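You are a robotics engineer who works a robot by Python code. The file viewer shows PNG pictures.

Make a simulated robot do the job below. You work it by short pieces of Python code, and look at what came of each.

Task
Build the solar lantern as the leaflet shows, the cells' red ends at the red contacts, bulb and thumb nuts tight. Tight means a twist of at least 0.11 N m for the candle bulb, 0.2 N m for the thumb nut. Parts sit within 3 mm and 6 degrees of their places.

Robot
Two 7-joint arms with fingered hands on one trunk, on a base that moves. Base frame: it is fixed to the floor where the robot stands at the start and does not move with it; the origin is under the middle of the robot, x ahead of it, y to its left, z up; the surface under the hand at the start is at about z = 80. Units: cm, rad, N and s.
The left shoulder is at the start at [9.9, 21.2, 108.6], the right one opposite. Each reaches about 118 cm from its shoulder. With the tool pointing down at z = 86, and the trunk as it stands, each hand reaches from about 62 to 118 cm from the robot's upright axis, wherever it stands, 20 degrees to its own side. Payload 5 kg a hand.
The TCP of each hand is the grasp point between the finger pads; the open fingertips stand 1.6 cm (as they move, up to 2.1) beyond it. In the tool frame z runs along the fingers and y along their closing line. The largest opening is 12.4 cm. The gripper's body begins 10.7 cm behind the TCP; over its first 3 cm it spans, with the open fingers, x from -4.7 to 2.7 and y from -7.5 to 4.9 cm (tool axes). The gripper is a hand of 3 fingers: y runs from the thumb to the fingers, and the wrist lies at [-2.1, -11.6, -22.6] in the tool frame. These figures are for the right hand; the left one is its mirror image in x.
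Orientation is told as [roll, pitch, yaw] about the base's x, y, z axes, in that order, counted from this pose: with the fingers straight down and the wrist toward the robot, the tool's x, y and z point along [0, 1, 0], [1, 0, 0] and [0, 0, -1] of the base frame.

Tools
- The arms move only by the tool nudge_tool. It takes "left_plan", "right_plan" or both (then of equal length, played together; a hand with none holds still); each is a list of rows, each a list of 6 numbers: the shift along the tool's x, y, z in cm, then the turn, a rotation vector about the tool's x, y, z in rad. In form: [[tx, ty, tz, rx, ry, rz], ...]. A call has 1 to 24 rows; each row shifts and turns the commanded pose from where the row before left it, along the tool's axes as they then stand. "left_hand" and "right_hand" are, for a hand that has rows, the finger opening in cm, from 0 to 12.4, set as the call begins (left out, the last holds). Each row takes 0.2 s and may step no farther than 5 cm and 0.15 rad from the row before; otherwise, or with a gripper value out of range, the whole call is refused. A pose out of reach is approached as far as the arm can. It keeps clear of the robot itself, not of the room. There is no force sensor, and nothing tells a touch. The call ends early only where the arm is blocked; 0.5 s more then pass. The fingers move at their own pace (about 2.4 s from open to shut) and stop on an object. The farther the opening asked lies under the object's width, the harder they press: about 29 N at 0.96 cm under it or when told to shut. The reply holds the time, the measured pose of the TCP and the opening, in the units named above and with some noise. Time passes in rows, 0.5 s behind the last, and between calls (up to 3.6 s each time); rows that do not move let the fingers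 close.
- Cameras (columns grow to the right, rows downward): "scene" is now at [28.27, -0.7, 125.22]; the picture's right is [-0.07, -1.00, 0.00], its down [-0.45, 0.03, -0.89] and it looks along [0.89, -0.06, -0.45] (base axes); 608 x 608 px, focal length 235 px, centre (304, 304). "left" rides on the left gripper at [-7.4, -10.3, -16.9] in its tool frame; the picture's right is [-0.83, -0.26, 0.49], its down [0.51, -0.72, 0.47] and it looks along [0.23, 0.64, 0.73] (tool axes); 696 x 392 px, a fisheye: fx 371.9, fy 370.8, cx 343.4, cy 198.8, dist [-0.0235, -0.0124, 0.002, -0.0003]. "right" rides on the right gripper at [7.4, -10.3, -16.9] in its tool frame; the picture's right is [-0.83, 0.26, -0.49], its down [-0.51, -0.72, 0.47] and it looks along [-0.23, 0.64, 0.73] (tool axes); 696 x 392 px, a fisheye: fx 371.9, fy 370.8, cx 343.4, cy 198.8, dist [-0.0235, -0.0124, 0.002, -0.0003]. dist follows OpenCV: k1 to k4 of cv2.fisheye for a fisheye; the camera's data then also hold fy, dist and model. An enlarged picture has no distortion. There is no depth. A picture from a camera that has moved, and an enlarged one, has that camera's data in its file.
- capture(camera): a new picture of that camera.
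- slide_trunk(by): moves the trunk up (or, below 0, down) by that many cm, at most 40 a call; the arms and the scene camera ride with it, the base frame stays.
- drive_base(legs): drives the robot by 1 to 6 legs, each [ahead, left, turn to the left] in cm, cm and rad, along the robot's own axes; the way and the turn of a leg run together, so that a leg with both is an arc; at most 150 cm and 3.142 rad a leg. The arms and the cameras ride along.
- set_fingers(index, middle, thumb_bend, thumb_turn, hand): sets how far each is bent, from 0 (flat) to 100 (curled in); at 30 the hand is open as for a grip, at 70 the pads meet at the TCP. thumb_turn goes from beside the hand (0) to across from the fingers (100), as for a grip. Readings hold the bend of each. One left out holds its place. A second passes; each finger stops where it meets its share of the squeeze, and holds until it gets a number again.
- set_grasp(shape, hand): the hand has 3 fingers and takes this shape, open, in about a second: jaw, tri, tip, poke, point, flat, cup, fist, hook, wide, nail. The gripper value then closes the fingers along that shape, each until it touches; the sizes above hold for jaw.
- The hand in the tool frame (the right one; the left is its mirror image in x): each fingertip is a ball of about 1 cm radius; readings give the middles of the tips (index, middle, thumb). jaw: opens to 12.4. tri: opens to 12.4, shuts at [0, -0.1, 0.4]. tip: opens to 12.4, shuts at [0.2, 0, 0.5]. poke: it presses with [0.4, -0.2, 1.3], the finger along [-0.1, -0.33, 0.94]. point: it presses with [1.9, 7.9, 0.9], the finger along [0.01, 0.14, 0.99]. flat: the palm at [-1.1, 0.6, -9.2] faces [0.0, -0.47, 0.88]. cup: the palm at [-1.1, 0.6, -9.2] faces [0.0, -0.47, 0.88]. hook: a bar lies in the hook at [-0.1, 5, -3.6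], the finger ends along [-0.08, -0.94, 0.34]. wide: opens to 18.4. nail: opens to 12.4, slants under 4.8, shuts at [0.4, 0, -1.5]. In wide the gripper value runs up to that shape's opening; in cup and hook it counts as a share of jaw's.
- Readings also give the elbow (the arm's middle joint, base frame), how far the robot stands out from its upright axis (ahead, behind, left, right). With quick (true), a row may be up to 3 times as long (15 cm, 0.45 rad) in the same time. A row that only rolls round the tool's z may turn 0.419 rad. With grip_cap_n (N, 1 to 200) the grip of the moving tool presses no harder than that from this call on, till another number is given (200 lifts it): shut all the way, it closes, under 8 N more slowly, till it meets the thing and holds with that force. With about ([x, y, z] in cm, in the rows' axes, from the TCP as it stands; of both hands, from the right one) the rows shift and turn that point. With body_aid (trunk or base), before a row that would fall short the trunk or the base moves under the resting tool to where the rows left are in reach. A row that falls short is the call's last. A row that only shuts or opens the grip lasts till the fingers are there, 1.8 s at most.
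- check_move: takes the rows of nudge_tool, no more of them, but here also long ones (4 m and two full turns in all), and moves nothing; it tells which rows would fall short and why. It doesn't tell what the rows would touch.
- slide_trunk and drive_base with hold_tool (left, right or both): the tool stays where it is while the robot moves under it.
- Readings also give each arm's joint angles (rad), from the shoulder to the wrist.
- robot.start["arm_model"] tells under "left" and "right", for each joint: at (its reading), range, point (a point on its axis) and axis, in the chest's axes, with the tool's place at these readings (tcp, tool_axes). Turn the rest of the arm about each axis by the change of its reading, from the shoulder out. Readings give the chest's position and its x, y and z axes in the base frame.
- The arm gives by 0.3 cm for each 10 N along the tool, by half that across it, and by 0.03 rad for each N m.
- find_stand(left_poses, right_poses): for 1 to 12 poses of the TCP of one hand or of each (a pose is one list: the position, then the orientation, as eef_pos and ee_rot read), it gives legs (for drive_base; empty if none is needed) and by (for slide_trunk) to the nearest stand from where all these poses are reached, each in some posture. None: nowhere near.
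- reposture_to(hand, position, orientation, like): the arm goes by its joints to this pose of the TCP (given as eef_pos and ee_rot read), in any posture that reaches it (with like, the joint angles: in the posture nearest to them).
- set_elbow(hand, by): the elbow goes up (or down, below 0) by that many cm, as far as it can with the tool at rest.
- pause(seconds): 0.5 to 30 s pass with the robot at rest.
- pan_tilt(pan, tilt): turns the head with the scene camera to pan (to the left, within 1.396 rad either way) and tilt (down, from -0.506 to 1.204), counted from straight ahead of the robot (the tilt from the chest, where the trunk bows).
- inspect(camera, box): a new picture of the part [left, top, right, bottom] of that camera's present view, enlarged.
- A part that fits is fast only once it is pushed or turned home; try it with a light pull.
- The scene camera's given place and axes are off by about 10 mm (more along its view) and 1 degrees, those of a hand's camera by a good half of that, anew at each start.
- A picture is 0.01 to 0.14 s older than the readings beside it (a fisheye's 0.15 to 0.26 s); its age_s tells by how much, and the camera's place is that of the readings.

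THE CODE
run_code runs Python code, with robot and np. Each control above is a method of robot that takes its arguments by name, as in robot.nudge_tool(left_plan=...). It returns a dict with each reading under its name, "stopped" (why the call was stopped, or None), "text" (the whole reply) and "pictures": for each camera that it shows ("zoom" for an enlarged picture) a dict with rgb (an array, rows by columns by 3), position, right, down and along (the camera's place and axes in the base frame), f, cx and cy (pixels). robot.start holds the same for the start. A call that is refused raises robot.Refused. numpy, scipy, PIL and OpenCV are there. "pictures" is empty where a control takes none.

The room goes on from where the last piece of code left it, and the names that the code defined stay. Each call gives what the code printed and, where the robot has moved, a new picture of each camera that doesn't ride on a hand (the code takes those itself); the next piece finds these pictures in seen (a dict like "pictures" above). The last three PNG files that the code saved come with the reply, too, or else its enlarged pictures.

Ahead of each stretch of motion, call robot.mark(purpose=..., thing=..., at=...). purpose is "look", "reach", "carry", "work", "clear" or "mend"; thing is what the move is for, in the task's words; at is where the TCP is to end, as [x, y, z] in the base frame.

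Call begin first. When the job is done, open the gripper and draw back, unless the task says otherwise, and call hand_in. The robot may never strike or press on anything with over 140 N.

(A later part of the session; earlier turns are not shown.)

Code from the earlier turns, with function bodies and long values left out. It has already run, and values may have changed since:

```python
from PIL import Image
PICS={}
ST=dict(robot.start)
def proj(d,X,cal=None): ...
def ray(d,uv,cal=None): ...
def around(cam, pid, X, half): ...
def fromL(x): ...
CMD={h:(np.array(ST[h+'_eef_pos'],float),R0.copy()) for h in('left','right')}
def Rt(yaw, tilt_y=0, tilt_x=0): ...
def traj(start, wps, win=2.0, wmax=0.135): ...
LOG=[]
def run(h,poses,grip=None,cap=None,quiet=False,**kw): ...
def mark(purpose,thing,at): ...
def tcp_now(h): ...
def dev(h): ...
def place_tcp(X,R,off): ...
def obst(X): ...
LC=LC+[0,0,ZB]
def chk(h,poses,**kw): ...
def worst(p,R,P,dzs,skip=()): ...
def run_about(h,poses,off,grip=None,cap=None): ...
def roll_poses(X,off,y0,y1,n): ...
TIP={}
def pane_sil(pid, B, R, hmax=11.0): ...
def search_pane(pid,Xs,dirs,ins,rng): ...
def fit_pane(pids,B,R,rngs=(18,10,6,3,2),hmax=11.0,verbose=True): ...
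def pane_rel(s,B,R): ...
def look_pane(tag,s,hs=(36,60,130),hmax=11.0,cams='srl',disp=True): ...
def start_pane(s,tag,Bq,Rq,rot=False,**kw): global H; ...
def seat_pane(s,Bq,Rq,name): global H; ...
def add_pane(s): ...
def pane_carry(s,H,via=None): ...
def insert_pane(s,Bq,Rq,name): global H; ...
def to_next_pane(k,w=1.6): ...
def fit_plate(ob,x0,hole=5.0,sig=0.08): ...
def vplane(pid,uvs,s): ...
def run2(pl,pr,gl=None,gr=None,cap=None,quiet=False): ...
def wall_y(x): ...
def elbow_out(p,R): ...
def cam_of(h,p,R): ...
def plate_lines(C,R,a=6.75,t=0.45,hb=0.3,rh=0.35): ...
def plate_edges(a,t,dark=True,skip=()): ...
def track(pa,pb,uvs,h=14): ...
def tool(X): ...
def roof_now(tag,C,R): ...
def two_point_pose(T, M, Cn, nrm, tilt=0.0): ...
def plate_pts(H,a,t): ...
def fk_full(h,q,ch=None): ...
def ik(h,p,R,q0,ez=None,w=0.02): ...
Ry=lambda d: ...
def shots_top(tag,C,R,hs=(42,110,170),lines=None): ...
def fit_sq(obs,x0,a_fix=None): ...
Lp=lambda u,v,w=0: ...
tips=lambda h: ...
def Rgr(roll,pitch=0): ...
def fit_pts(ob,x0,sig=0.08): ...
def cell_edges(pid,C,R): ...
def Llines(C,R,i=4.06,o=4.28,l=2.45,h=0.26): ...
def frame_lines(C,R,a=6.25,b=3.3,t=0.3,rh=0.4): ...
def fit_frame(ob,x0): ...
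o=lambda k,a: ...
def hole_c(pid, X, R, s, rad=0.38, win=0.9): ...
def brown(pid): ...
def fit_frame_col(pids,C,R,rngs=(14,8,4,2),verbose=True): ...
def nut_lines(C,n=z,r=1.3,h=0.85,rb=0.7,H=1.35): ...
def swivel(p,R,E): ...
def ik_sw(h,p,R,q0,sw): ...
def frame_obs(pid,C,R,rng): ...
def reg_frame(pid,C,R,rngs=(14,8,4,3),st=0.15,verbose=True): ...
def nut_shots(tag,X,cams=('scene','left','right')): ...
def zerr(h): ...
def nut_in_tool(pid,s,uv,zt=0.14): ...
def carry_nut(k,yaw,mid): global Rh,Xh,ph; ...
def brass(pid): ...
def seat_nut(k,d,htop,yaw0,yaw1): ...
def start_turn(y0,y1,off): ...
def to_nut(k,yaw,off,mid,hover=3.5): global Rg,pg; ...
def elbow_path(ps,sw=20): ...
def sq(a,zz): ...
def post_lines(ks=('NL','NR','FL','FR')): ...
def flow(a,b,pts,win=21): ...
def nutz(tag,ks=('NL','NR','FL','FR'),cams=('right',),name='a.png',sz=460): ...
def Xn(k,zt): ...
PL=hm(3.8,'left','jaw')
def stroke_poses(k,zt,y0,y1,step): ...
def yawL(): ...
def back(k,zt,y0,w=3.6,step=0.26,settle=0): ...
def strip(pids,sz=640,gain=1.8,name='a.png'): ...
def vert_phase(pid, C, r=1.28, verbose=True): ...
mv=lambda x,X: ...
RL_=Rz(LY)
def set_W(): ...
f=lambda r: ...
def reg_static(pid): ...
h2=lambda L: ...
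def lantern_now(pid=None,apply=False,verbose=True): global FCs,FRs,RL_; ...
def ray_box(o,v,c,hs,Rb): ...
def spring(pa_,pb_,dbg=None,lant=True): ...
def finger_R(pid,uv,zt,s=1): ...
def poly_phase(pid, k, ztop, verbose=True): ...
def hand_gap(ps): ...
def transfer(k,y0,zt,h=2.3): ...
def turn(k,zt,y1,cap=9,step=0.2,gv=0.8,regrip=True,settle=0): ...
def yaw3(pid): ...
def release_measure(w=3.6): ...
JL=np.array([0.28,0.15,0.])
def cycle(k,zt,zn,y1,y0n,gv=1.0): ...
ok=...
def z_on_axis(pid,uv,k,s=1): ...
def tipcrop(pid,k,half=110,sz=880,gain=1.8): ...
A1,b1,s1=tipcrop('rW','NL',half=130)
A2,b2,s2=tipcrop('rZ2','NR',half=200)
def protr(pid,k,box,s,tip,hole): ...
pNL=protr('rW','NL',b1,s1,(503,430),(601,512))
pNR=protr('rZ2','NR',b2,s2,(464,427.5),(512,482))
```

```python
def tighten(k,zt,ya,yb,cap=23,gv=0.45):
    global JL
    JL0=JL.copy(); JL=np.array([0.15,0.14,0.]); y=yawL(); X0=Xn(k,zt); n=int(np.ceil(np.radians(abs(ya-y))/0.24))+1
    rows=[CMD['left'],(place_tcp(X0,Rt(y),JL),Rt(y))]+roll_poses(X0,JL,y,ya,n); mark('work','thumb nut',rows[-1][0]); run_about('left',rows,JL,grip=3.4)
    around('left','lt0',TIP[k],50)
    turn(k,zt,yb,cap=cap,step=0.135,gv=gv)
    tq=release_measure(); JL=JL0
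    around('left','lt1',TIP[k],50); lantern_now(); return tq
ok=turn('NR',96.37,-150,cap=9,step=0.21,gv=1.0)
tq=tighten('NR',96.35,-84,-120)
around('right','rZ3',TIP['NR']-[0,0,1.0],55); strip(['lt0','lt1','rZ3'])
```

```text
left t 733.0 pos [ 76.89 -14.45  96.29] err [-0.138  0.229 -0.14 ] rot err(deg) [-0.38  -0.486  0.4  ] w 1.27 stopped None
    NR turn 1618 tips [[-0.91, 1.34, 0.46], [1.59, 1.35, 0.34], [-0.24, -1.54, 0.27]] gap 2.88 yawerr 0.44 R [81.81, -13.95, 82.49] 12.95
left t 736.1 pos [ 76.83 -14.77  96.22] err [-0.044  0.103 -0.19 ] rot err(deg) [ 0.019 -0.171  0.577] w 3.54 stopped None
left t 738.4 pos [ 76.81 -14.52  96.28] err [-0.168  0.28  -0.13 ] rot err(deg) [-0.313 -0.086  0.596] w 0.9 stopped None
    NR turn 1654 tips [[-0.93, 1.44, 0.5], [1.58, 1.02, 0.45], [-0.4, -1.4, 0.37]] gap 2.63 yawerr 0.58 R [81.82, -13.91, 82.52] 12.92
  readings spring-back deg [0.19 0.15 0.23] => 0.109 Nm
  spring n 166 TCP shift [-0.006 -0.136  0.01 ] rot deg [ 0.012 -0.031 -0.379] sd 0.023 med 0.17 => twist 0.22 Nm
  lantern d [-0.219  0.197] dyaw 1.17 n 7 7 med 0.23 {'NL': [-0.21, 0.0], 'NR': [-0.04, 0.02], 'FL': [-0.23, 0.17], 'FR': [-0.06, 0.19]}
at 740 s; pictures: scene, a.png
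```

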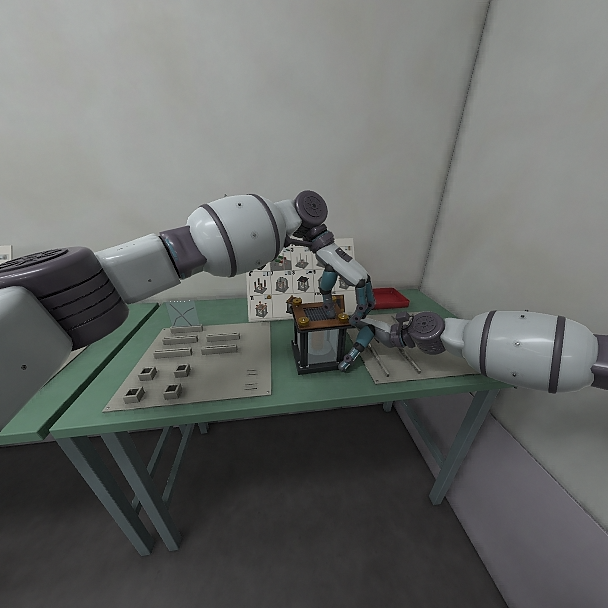

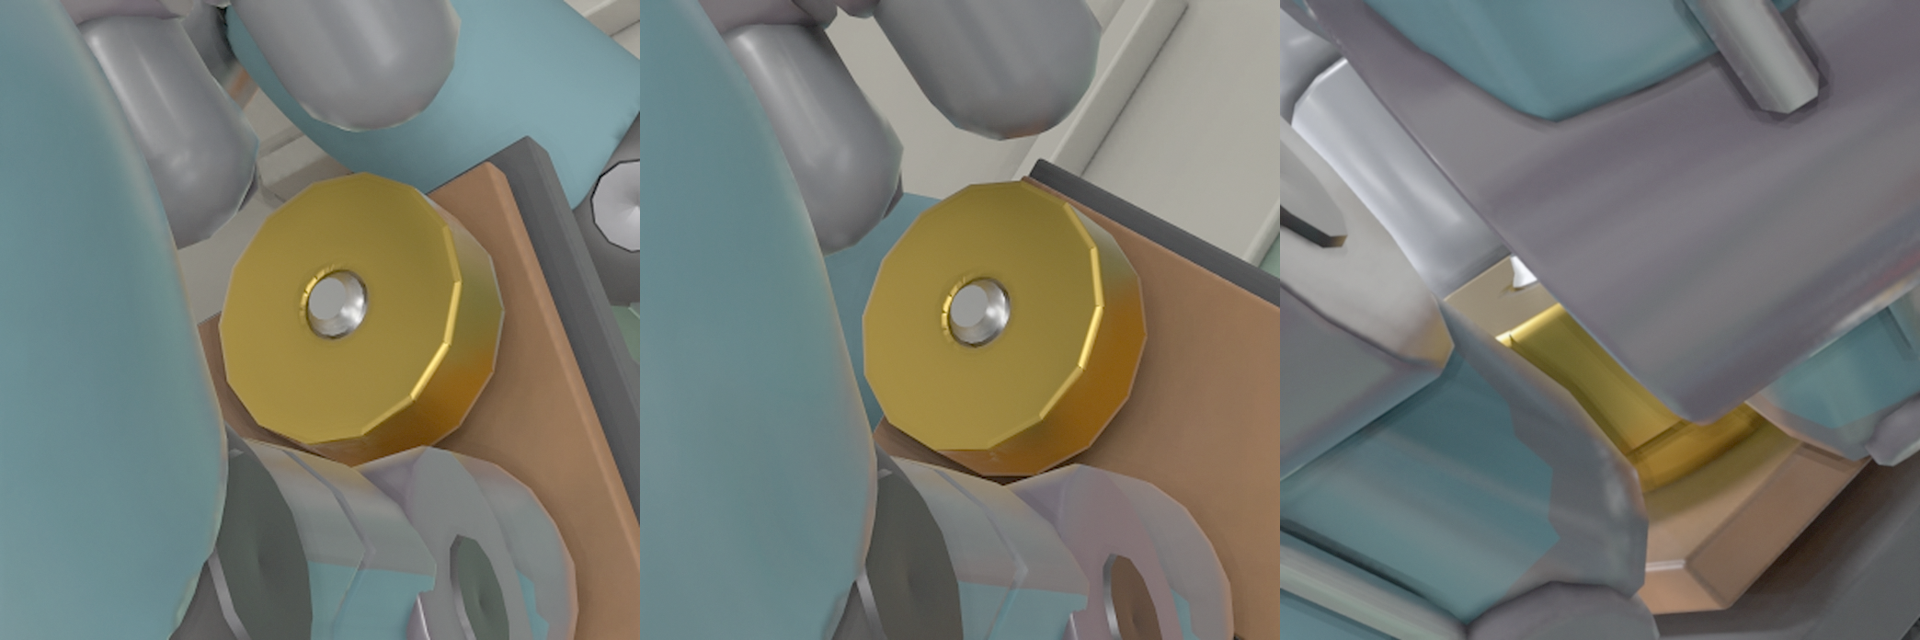

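```python
lantern_now(apply=True,verbose=False)
def tighten(k,zt,ya,yb,cap=29,gv=0.3,step=0.2,x0=0.15,lead=True):
    global JL
    JL0=JL.copy(); JL=np.array([x0,0.14,0.]); y=yawL(); X0=Xn(k,zt); n=int(np.ceil(np.radians(abs(ya-y))/0.24))+1
    rows=([CMD['left']] if lead else [])+[(place_tcp(X0,Rt(y),JL),Rt(y))]+roll_poses(X0,JL,y,ya,n); mark('work','thumb nut',rows[-1][0]); run_about('left',rows,JL,grip=3.3)
    around('left','lt0',TIP[k],50)
    turn(k,zt,yb,cap=cap,step=step,gv=gv); around('left','ltL',TIP[k],50)
    tq=release_measure(); JL=JL0
    around('left','lt1',TIP[k],50); lantern_now(); return tq
tq=tighten('NR',96.32,-76,-121,lead=False)
strip(['lt0','ltL','lt1'])
```

```text
left t 741.8 pos [ 76.73 -14.65  96.24] err [-0.09   0.226 -0.14 ] rot err(deg) [ 0.016 -0.292  0.713] w 3.25 stopped None
left t 744.1 pos [ 76.68 -14.54  96.23] err [-0.263  0.238 -0.15 ] rot err(deg) [-0.128  0.009  0.622] w 0.89 stopped None
    NR turn 1699 tips [[-0.95, 1.07, 0.42], [1.57, 1.2, 0.4], [-0.91, -0.99, 0.19]] gap 2.12 yawerr 0.54 R [81.8, -13.9, 82.53] 12.93
  readings spring-back deg [-0.15 -0.14  0.06] => -0.045 Nm
  spring n 150 TCP shift [ 0.241 -0.054 -0.005] rot deg [ 0.46  -0.148 -0.178] sd 0.024 med 0.165 => twist 0.104 Nm
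  lantern d [-0.218  0.194] dyaw 1.22 n 6 6 med 0.23 {'NL': [-0.01, -0.01], 'NR': [0.0, -0.01], 'FL': [-0.01, -0.0], 'FR': [0.0, 0.0]}
at 746 s; pictures: scene, a.png
```

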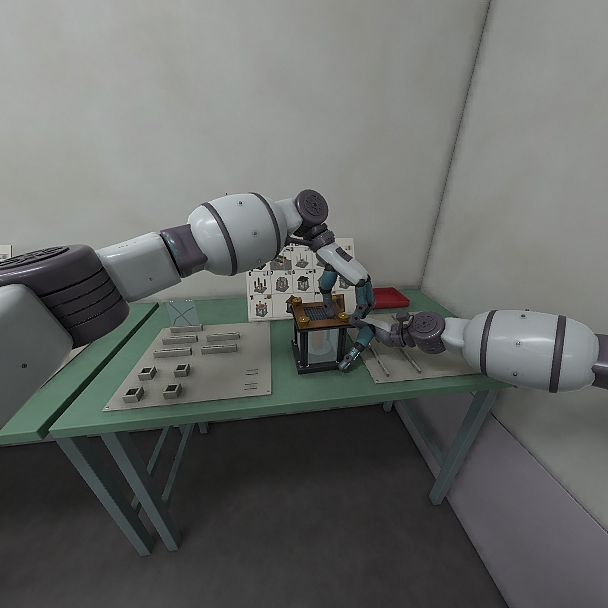

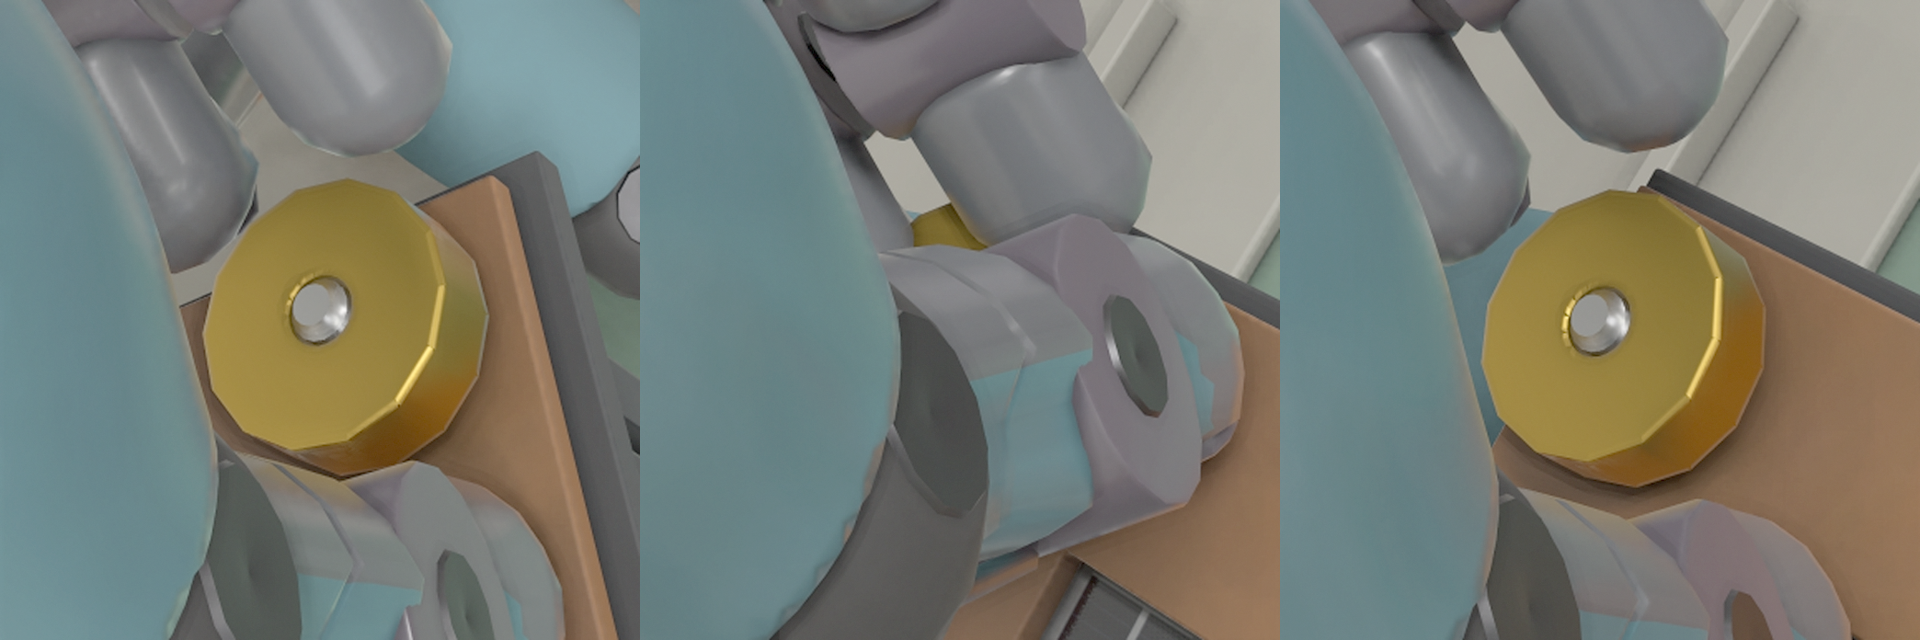

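```python
JL=np.array([0.28,0.15,0.]); DEVL=np.array([-0.13,0.27,-0.06]); lantern_now(apply=True)
def transfer(k,y0,zt,h=2.3,start=None):
    start=start or CMD['left']; p0,R0_=start; X0=p0+R0_@JL; X1=Xn(k,zt); ya=np.degrees(np.arctan2(R0_[1,1],R0_[0,1])); f=lambda X,y:(place_tcp(X,Rt(y),JL),Rt(y))
    u=(X1-X0)*[1,1,0]; u/=np.linalg.norm(u); dy=y0-ya
    wps=[(*f(X0+[0,0,h-0.4],ya+0.16*dy),1.2,0.145),(*f(X0+[0,0,h+0.4]+u*1.5,ya+0.28*dy),2.5,0.145),(*f(X1+[0,0,h+0.4]-u*1.5,y0-0.28*dy),3.0,0.145),(*f(X1+[0,0,h-0.3],y0-0.16*dy),2.2,0.145),(*f(X1,y0),0.9,0.145)]
    ps=traj(start,wps,2.0); print(len(ps),[(worst(p,R,PL,[0],skip=('roof',))[0][1][0]) for p,R in ps],'hands',hand_gap(ps)); return ps
p,R=CMD['left']; Xc=p+R@JL
ys=yawL()+np.cumsum([7,14.5,14.5,14.5,14.5,14.5,14.5,14.5,12]); pre=[(place_tcp(Xc,Rt(y),JL),Rt(y)) for y in ys]; print(ys[-1])
psT=transfer('FR',90,96.52,start=pre[-1])
for k,ya,yb in(('FR',90,-124),):
    ps=pre[2::3]+psT[3::4]+[psT[-1]]+stroke_poses(k,96.4,ya,yb,0.5)+stroke_poses(k,96.4,yb,ya,0.7)
    r=chk('left',ps); S_=stroke_poses(k,96.33,yb,ya,0.2); print(len(ps),hand_gap(S_),min((worst(p,R,PL,[0],skip=('nutOn'+k,'rod'+k,'roof','gl','p'+k))[0][1]) for p,R in S_))
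    q=np.array(ST['left_joint angles'])
    for y in list(range(-120,91,30)):
        q,e=ik('left',place_tcp(Xn(k,96.4),Rt(y),JL),Rt(y),q); print(y,np.round(q,2))
```

```text
lantern d [-0.217  0.195] dyaw 1.22 n 6 6 med 0.21 {'NL': [-0.0, -0.01], 'NR': [0.0, -0.01], 'FL': [-0.01, 0.0], 'FR': [0.0, 0.0]}
-0.5
14 [0.56, 0.66, 0.84, 0.95, 1.09, 1.51, 1.24, 1.23, 1.2, 1.14, 0.93, 0.55, 0.49, 0.49] hands 4.97
every row is in reach
left fingertips at the last pose, as now bent (base frame): [[87.9, -10.8, 95.8], [85.5, -10.9, 95.8], [87.1, -16.7, 96.0]]
23 4.81 (3.55, 'sleeveL')
-120 [ 2.28  0.03 -1.42  0.69  2.14 -1.61 -1.37]
-90 [ 2.29  0.22 -1.48  1.07  2.03 -1.23 -0.77]
-60 [ 2.37  0.31 -1.61  1.31  1.75 -0.98 -0.06]
-30 [ 2.45  0.3  -1.71  1.44  1.41 -1.02  0.72]
0 [ 2.52  0.2  -1.79  1.44  1.27 -1.26  1.32]
30 [ 2.54  0.07 -1.83  1.31  1.32 -1.54  1.74]
60 [ 2.51 -0.08 -1.85  1.06  1.43 -1.81  2.08]
90 [ 2.44 -0.24 -1.84  0.68  1.52 -2.04  2.35]
at 746 s; pictures: scene, 2387_zoom.png
```

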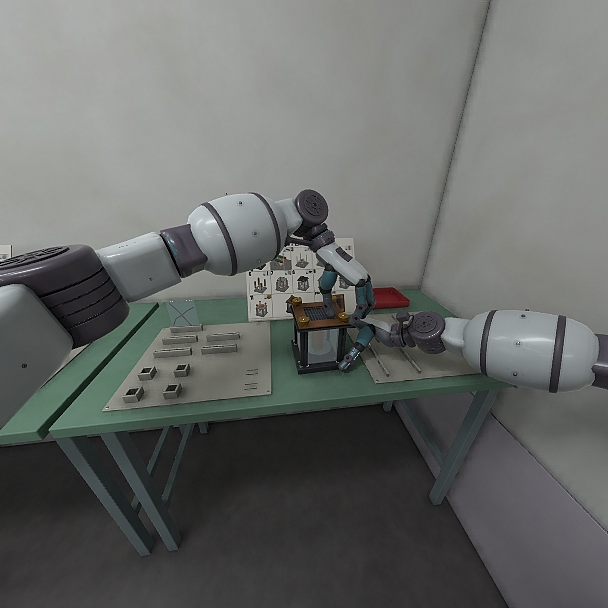

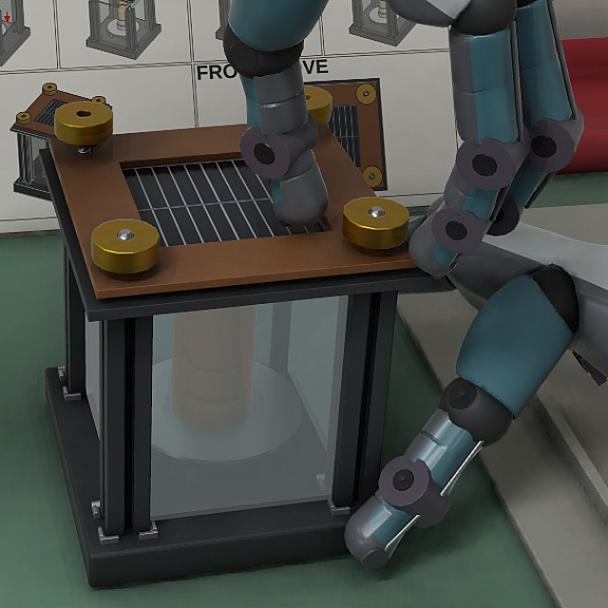

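```python
psT=transfer('FR',88,96.55,start=pre[-1])
mark('reach','thumb nut',psT[-1][0]); run_about('left',pre+psT,JL,grip=3.8); print(ST['left_joint angles'],ST['left_elbow'])
around('left','lY',TIP['FR'],50); around('scene','sY',TIP['FR']-[0,0,0.3],12); around('right','rY',TIP['FR']-[0,0,0.9],60); strip(['lY','sY','rY']); lantern_now()
```

```text
14 [0.56, 0.65, 0.84, 0.95, 1.09, 1.51, 1.25, 1.25, 1.22, 1.16, 0.94, 0.55, 0.49, 0.49] hands 4.99
left t 750.9 pos [ 87.13 -13.81  96.51] err [-0.077  0.146 -0.1  ] rot err(deg) [-0.013 -0.401  0.407] w 3.82 stopped None
[2.47, -0.22, -1.887, 0.735, 1.578, -2.004, 2.356] [54.67, 7.56, 119.32]
  lantern d [-0.181  0.219] dyaw 1.39 n 10 9 med 0.18 {'NL': [0.02, 0.01], 'NR': [0.05, 0.01], 'FL': [0.02, 0.04], 'FR': [0.05, 0.04]}
at 751 s; pictures: scene, a.png
```

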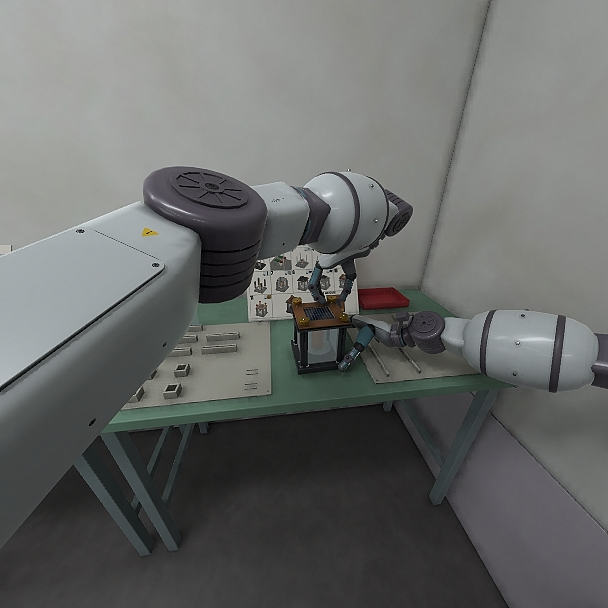

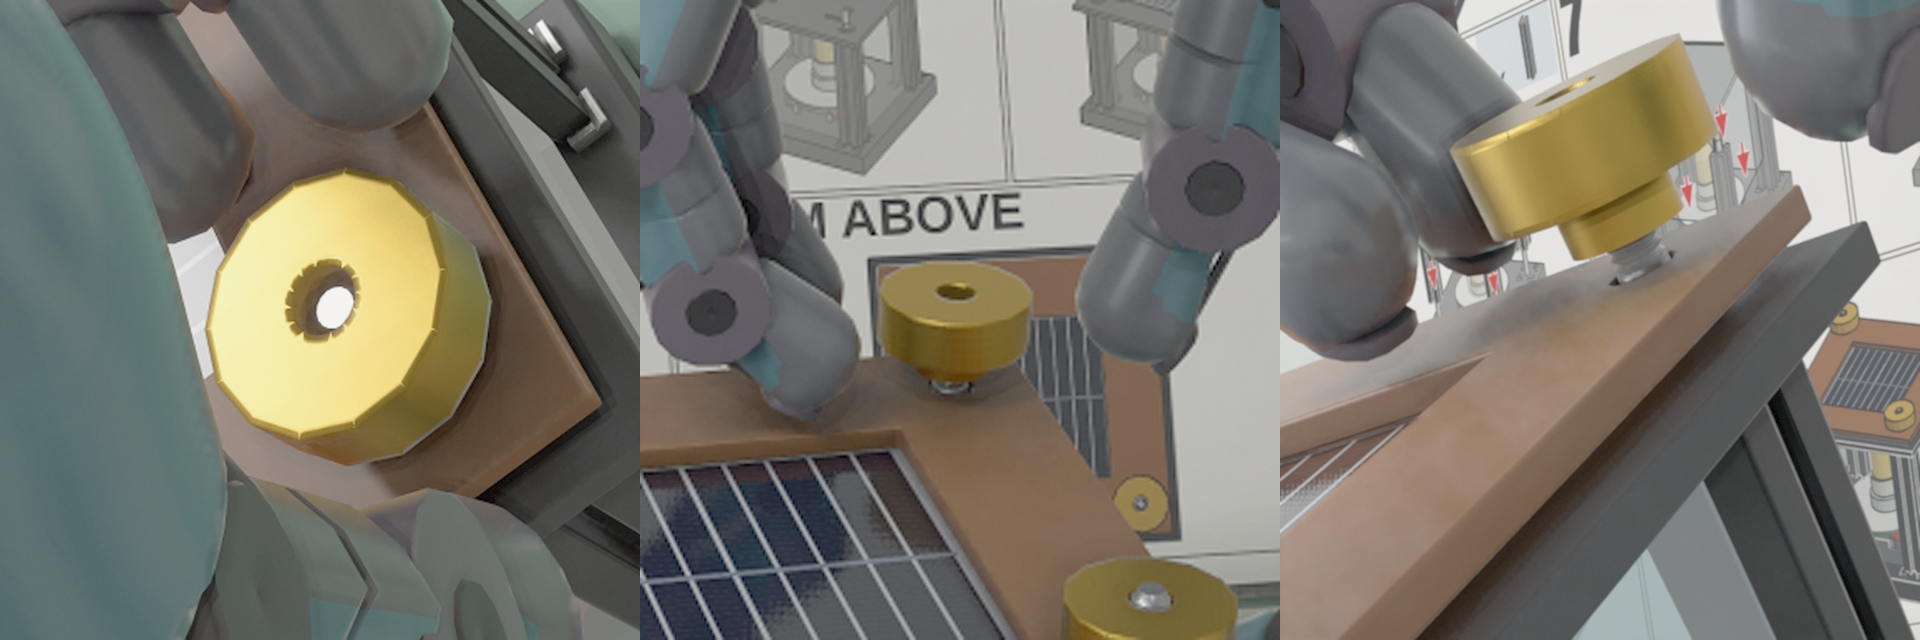

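```python
print(nut_in_tool('lY',640/696,(323,300),-0.02))
JL=np.array([0.2,0.15,0.]); s0=(place_tcp(Xn('FR',96.37),Rt(88),JL),Rt(88))
mark('work','thumb nut',s0[0]); run('left',[s0]*5,grip=0.45,cap=23); print(ST['left_fingertips'],ST['left_bend'])
around('left','lY2',TIP['FR'],50); around('scene','sY2',TIP['FR']-[0,0,0.3],12); around('right','rY2',TIP['FR']-[0,0,0.9],60); strip(['lY2','sY2','rY2'])
```

```text
[ 0.098  0.019 -0.02 ]
left t 752.3 pos [ 87.07 -13.69  96.39] err [-0.057  0.263 -0.04 ] rot err(deg) [-0.013 -0.401  0.407] w 1.5 stopped None
[[-0.84, 1.66, 0.5], [1.51, 1.56, 0.46], [0.07, -2.01, 0.35]] [65.0, 66.0, 64.0, 100.0]
at 752 s; pictures: scene, a.png
```

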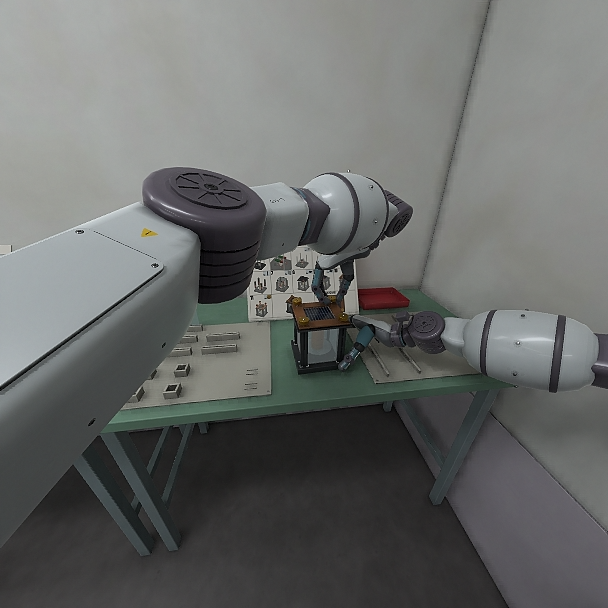

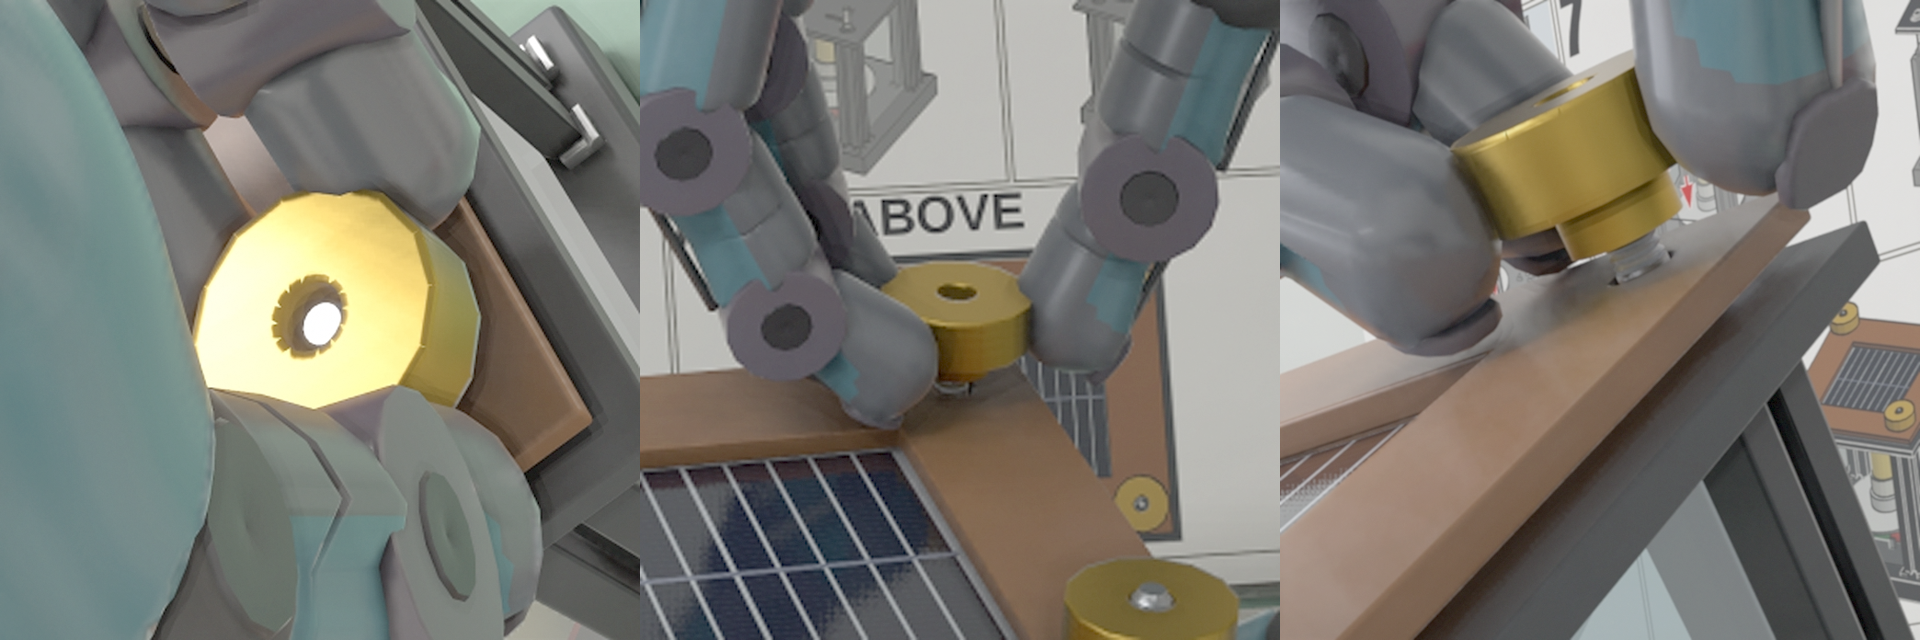

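```python
lantern_now(apply=True,verbose=False); JL=np.array([0.27,0.15,0.]); DEVL=np.array([-0.15,0.28,-0.06]); ok=True
for zt,zn in((96.45,96.48),(96.48,96.48),(96.48,96.45),(96.45,96.40)):
    ok=cycle('FR',zt,zn,-124,88)
    if not ok: break
around('left','lY',TIP['FR'],50); around('scene','sY',TIP['FR']-[0,0,0.3],12); around('right','rY',TIP['FR']-[0,0,0.9],60); strip(['lY','sY','rY']); lantern_now()
```

```text
left t 757.0 pos [ 86.65 -13.29  96.38] err [-0.206  0.202 -0.13 ] rot err(deg) [-0.287 -0.428  0.241] w 1.58 stopped None
    FR turn 323 tips [[-0.93, 1.68, 0.49], [1.45, 1.57, 0.5], [-0.13, -2.11, 0.37]] gap 3.74 yawerr 0.46 R [81.88, -13.81, 82.59] 12.92
left t 762.3 pos [ 87.07 -13.59  96.52] err [-0.191  0.336 -0.02 ] rot err(deg) [-0.062 -0.17   0.579] w 3.38 stopped None
    shift [-0.03, 0.1] Rw 12.91
left t 767.4 pos [ 86.71 -13.18  96.38] err [-0.146  0.312 -0.16 ] rot err(deg) [-0.254 -0.174  0.471] w 1.73 stopped None
    FR turn 535 tips [[-0.81, 1.67, 0.41], [1.52, 1.84, 0.44], [-0.07, -1.92, 0.27]] gap 3.68 yawerr 0.46 R [81.81, -13.85, 82.5] 12.96
left t 772.3 pos [ 87.22 -13.59  96.56] err [-0.041  0.336  0.02 ] rot err(deg) [-0.347 -0.104  0.522] w 3.6 stopped None
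    shift [-0.02, 0.11] Rw 12.86
left t 777.4 pos [ 86.75 -13.13  96.37] err [-0.106  0.362 -0.17 ] rot err(deg) [-0.255 -0.381  0.413] w 1.86 stopped None
    FR turn 747 tips [[-0.91, 1.73, 0.5], [1.43, 1.92, 0.35], [-0.09, -1.85, 0.27]] gap 3.68 yawerr 0.45 R [81.93, -13.88, 82.41] 12.82
left t 782.5 pos [ 87.18 -13.64  96.39] err [-0.081  0.286 -0.12 ] rot err(deg) [-0.005 -0.172  0.35 ] w 3.74 stopped None
    shift [-0.0, 0.13] Rw 12.82
left t 787.8 pos [ 86.71 -13.23  96.41] err [-0.146  0.262 -0.1  ] rot err(deg) [-0.51  -0.348  0.185] w 1.72 stopped None
    FR turn 959 tips [[-0.94, 1.55, 0.48], [1.43, 1.58, 0.43], [-0.35, -1.95, 0.28]] gap 3.51 yawerr 0.37 R [81.86, -13.85, 82.36] 12.33
left t 793.0 pos [ 87.15 -13.6   96.43] err [-0.111  0.326 -0.03 ] rot err(deg) [-0.012 -0.344  0.121] w 3.64 stopped None
    shift [0.0, 0.16] Rw 12.72
  lantern d [-0.219  0.337] dyaw 1.85 n 9 9 med 0.22 {'NL': [-0.07, 0.07], 'NR': [0.01, 0.08], 'FL': [-0.08, 0.15], 'FR': [0.0, 0.16]}
at 793 s; pictures: scene, a.png
```

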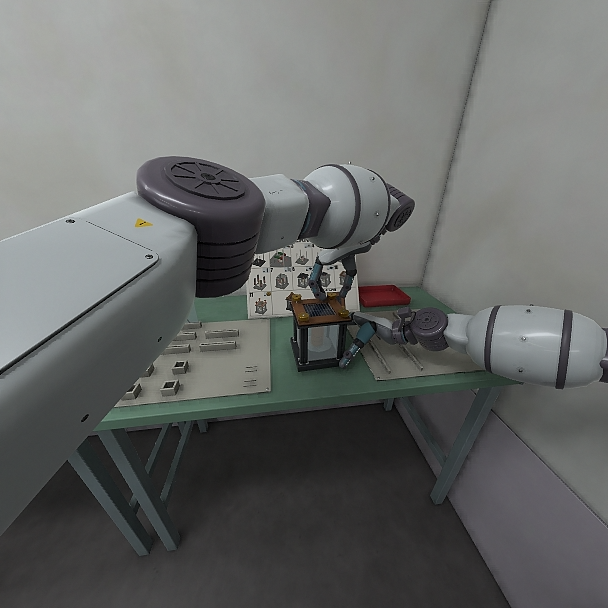

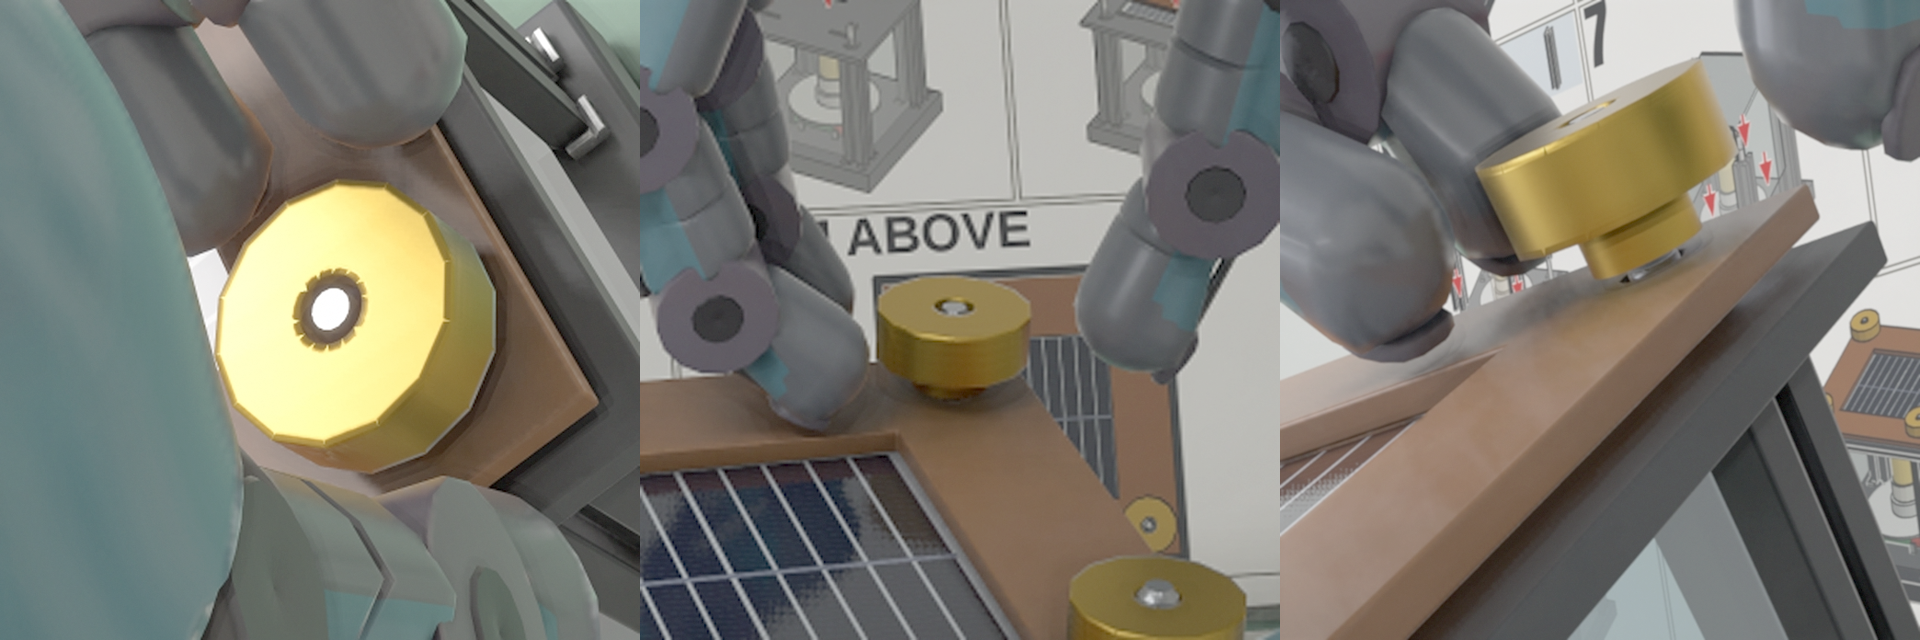

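```python
lantern_now(apply=True)
print(ST['chest position'],ST['right_joint angles'],ST['right_elbow'],ST['right_fingertips'],ST['right_bend']); e,er=dev('right')
p,R=tcp_now('right'); print({n:np.round(RL_.T@(p+R@np.array(t)-LC),2) for n,t in zip('imt',ST['right_fingertips'])})
print([ (s['time_s'],s['chest position'][2],s['right_fingertips'][2]) for h,c,s in LOG[-9:]])
around('scene','sV',fromL([-7,-5,0.5]),14); around('right','rV',fromL([7,-5,1]),60); strip(['sV','rV'],sz=700,gain=1.9)
```

```text
lantern d [-0.218  0.337] dyaw 1.85 n 9 9 med 0.21 {'NL': [-0.07, 0.07], 'NR': [0.01, 0.08], 'FL': [-0.08, 0.15], 'FR': [0.0, 0.17]}
[8.54, -0.02, 108.34] [-0.998, 2.119, 1.36, 1.714, 2.433, -0.288, 0.082] [38.0, -60.21, 104.47] [[0.93, 7.17, 0.3], [-1.47, 7.46, 0.33], [0.14, -7.67, 0.1]] [32.0, 29.0, 21.0, 97.0]
  dev right [ 81.934 -13.946  82.383] off [ 0.168 -0.146  0.097] [-0.142  0.82  -0.269]
{'i': array([ 7.12, -3.99,  1.54]), 'm': array([ 7.61, -5.34, -0.4 ]), 't': array([-7.61, -5.05, -0.18])}
[(752.3, 109.75, [-0.03, -7.58, 0.12]), (757.0, 109.89, [0.0, -7.74, -0.04]), (762.3, 109.89, [0.08, -7.67, 0.06]), (767.4, 109.99, [0.1, -7.67, 0.11]), (772.3, 109.48, [0.21, -7.75, 0.14]), (777.4, 109.53, [0.21, -7.75, 0.14]), (782.5, 109.39, [0.12, -7.58, 0.12]), (787.8, 109.4, [0.12, -7.58, 0.12]), (793.0, 108.34, [0.14, -7.67, 0.1])]
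at 793 s; pictures: a.png
```

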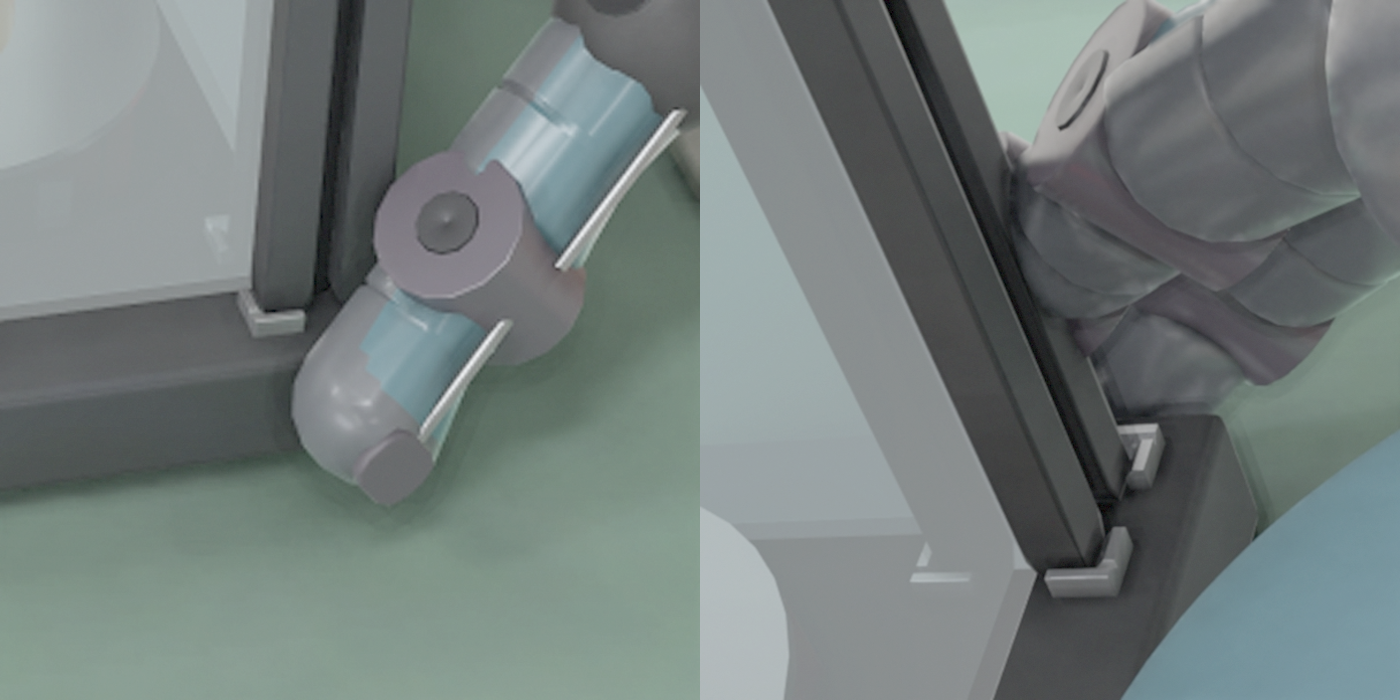

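```python
DEVL=np.array([-0.15,0.43,-0.06]); ok=True
for zt,zn in((96.38,96.35),(96.35,96.33)):
    ok=cycle('FR',zt,zn,-124,88)
    if not ok: break
around('right','rF_',TIP['FR'],26); around('right','rY',TIP['FR']-[0,0,0.9],50); strip(['rF_','rY'],sz=880); lantern_now(); print(ST['chest position'])
```

```text
left t 798.3 pos [ 86.75 -12.99  96.31] err [-0.109  0.487 -0.13 ] rot err(deg) [-0.175 -0.365  0.413] w 1.78 stopped None
    FR turn 1171 tips [[-0.75, 1.46, 0.42], [1.46, 1.63, 0.45], [-0.2, -1.55, 0.21]] gap 3.1 yawerr 0.35 R [81.89, -13.79, 82.37] 12.91
left t 803.4 pos [ 87.23 -13.67  96.18] err [-0.034  0.241 -0.23 ] rot err(deg) [ 0.052 -0.174  0.235] w 3.58 stopped None
    shift [0.0, 0.04] Rw 12.85
left t 808.5 pos [ 86.67 -13.02  96.33] err [-0.189  0.457 -0.08 ] rot err(deg) [-0.59  -0.362  0.014] w 1.46 stopped None
    FR turn 1383 tips [[-0.94, 1.59, 0.55], [1.6, 1.84, 0.47], [-0.2, -1.74, 0.41]] gap 3.46 yawerr 0.04 R [81.92, -13.79, 82.39] 12.87
left t 813.6 pos [ 87.21 -13.64  96.22] err [-0.054  0.271 -0.17 ] rot err(deg) [ 0.286 -0.01  -0.108] w 3.59 stopped None
    shift [0.04, 0.04] Rw 12.73
  lantern d [-0.214  0.337] dyaw 2.31 n 8 10 med 0.27 {'NL': [-0.03, -0.04], 'NR': [0.05, -0.03], 'FL': [-0.04, 0.03], 'FR': [0.04, 0.04]}
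[8.74, -0.03, 107.76]
at 814 s; pictures: scene, a.png
```

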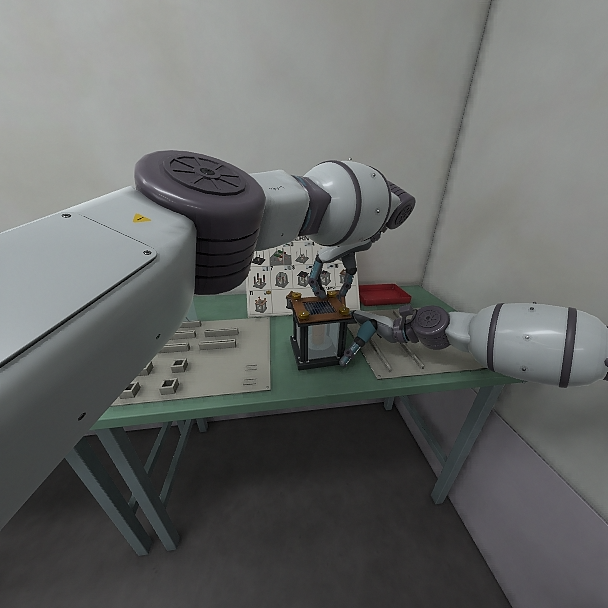

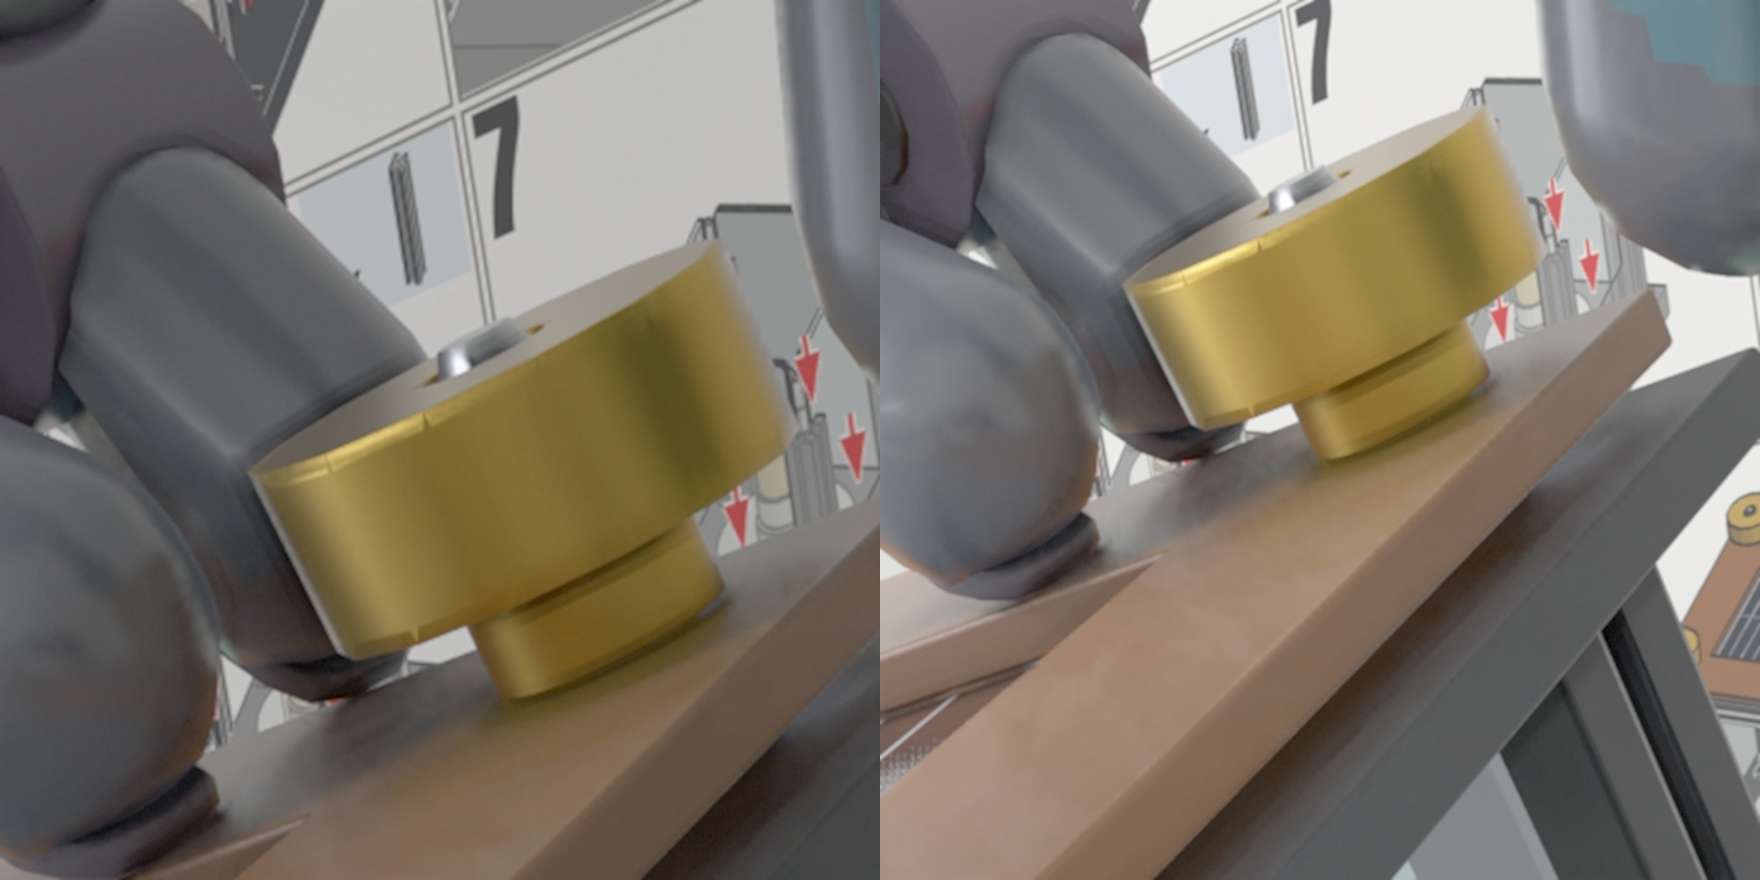

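```python
s=880/696; pFR=z_on_axis('rF_',(472,335),'FR',s)-z_on_axis('rF_',(485,354.5),'FR',s); rem=(pNL-pFR)*3600; print(pFR,rem)
turn('FR',96.33,-124,cap=9,step=0.21,gv=1.0); tq=release_measure(3.8)
lantern_now(apply=True); DEVL=np.array([-0.15,0.33,-0.06])
p,R=CMD['left']; Xc=p+R@JL
ys=yawL()+np.cumsum([7,14.5,14.5,14.5,14.5,14.5,14.5,14.5,14.5,12]); pre=[(place_tcp(Xc,Rt(y),JL),Rt(y)) for y in ys]; print(ys[-1])
psT=transfer('FL',90,96.52,start=pre[-1])
k,ya,yb='FL',90,-142
ps=pre[2::3]+psT[3::4]+[psT[-1]]+stroke_poses(k,96.4,ya,yb,0.55)+stroke_poses(k,96.4,yb,ya,0.8); print(len(ps))
r=chk('left',ps); S_=stroke_poses(k,96.33,yb,ya,0.2); print(hand_gap(S_),min((worst(p,R,PL,[0],skip=('nutOn'+k,'rod'+k,'roof','gl','p'+k,'sleeve'))[0][1]) for p,R in S_))
if 'every row' in r['text'] and len(pre+psT)<=24:
    mark('reach','thumb nut',psT[-1][0]); run_about('left',pre+psT,JL); print(ST['left_joint angles'],ST['left_elbow'])
    around('left','lY',TIP['FL'],50); around('scene','sY',TIP['FL']-[0,0,0.3],12); around('right','rY',TIP['FR']-[0,0,0.5],32); strip(['lY','sY','rY']); lantern_now()
```

```text
0.09990757307363651 257.6369348965102
left t 819.0 pos [ 86.75 -13.07  96.38] err [-0.109  0.407 -0.01 ] rot err(deg) [-0.191 -0.286  0.298] w 0.96 stopped None
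    FR turn 1595 tips [[-0.89, 1.54, 0.5], [1.56, 1.35, 0.56], [-0.21, -1.63, 0.44]] gap 3.08 yawerr 0.34 R [81.88, -13.96, 82.44] 12.94
  readings spring-back deg [ 0.17 -0.04  0.11] => 0.047 Nm
  spring n 99 TCP shift [-0.018 -0.033 -0.089] rot deg [0.17  0.487 0.089] sd 0.149 med 0.412 => twist -0.052 Nm
  lantern d [-0.231  0.364] dyaw 2.23 n 6 8 med 0.25 {'NL': [-0.04, -0.01], 'NR': [0.02, -0.0], 'FL': [-0.05, 0.05], 'FR': [0.02, 0.06]}
11.0
13 [0.63, 0.66, 1.19, 1.32, 1.36, 1.65, 1.23, 1.21, 0.98, 0.78, 0.49, 0.43, 0.43] hands 6.46
23
every row is in reach
left fingertips at the last pose, as now bent (base frame): [[86.6, -0.8, 95.8], [84.2, -0.7, 95.8], [85.8, -6.5, 95.9]]
10.89 (3.29, 'nutOnFR')
left t 825.9 pos [85.79 -3.62 96.44] err [-0.135  0.211 -0.14 ] rot err(deg) [-0.057  0.115 -0.103] w 3.83 stopped None
[2.599, 0.021, -1.957, 1.077, 1.695, -1.965, 2.464] [55.29, 18.53, 122.67]
  lantern d [-0.333  0.369] dyaw 2.19 n 11 8 med 0.25 {'NL': [-0.1, 0.01], 'NR': [-0.11, 0.01], 'FL': [-0.1, 0.0], 'FR': [-0.11, 0.0]}
at 826 s; pictures: scene, a.png
```

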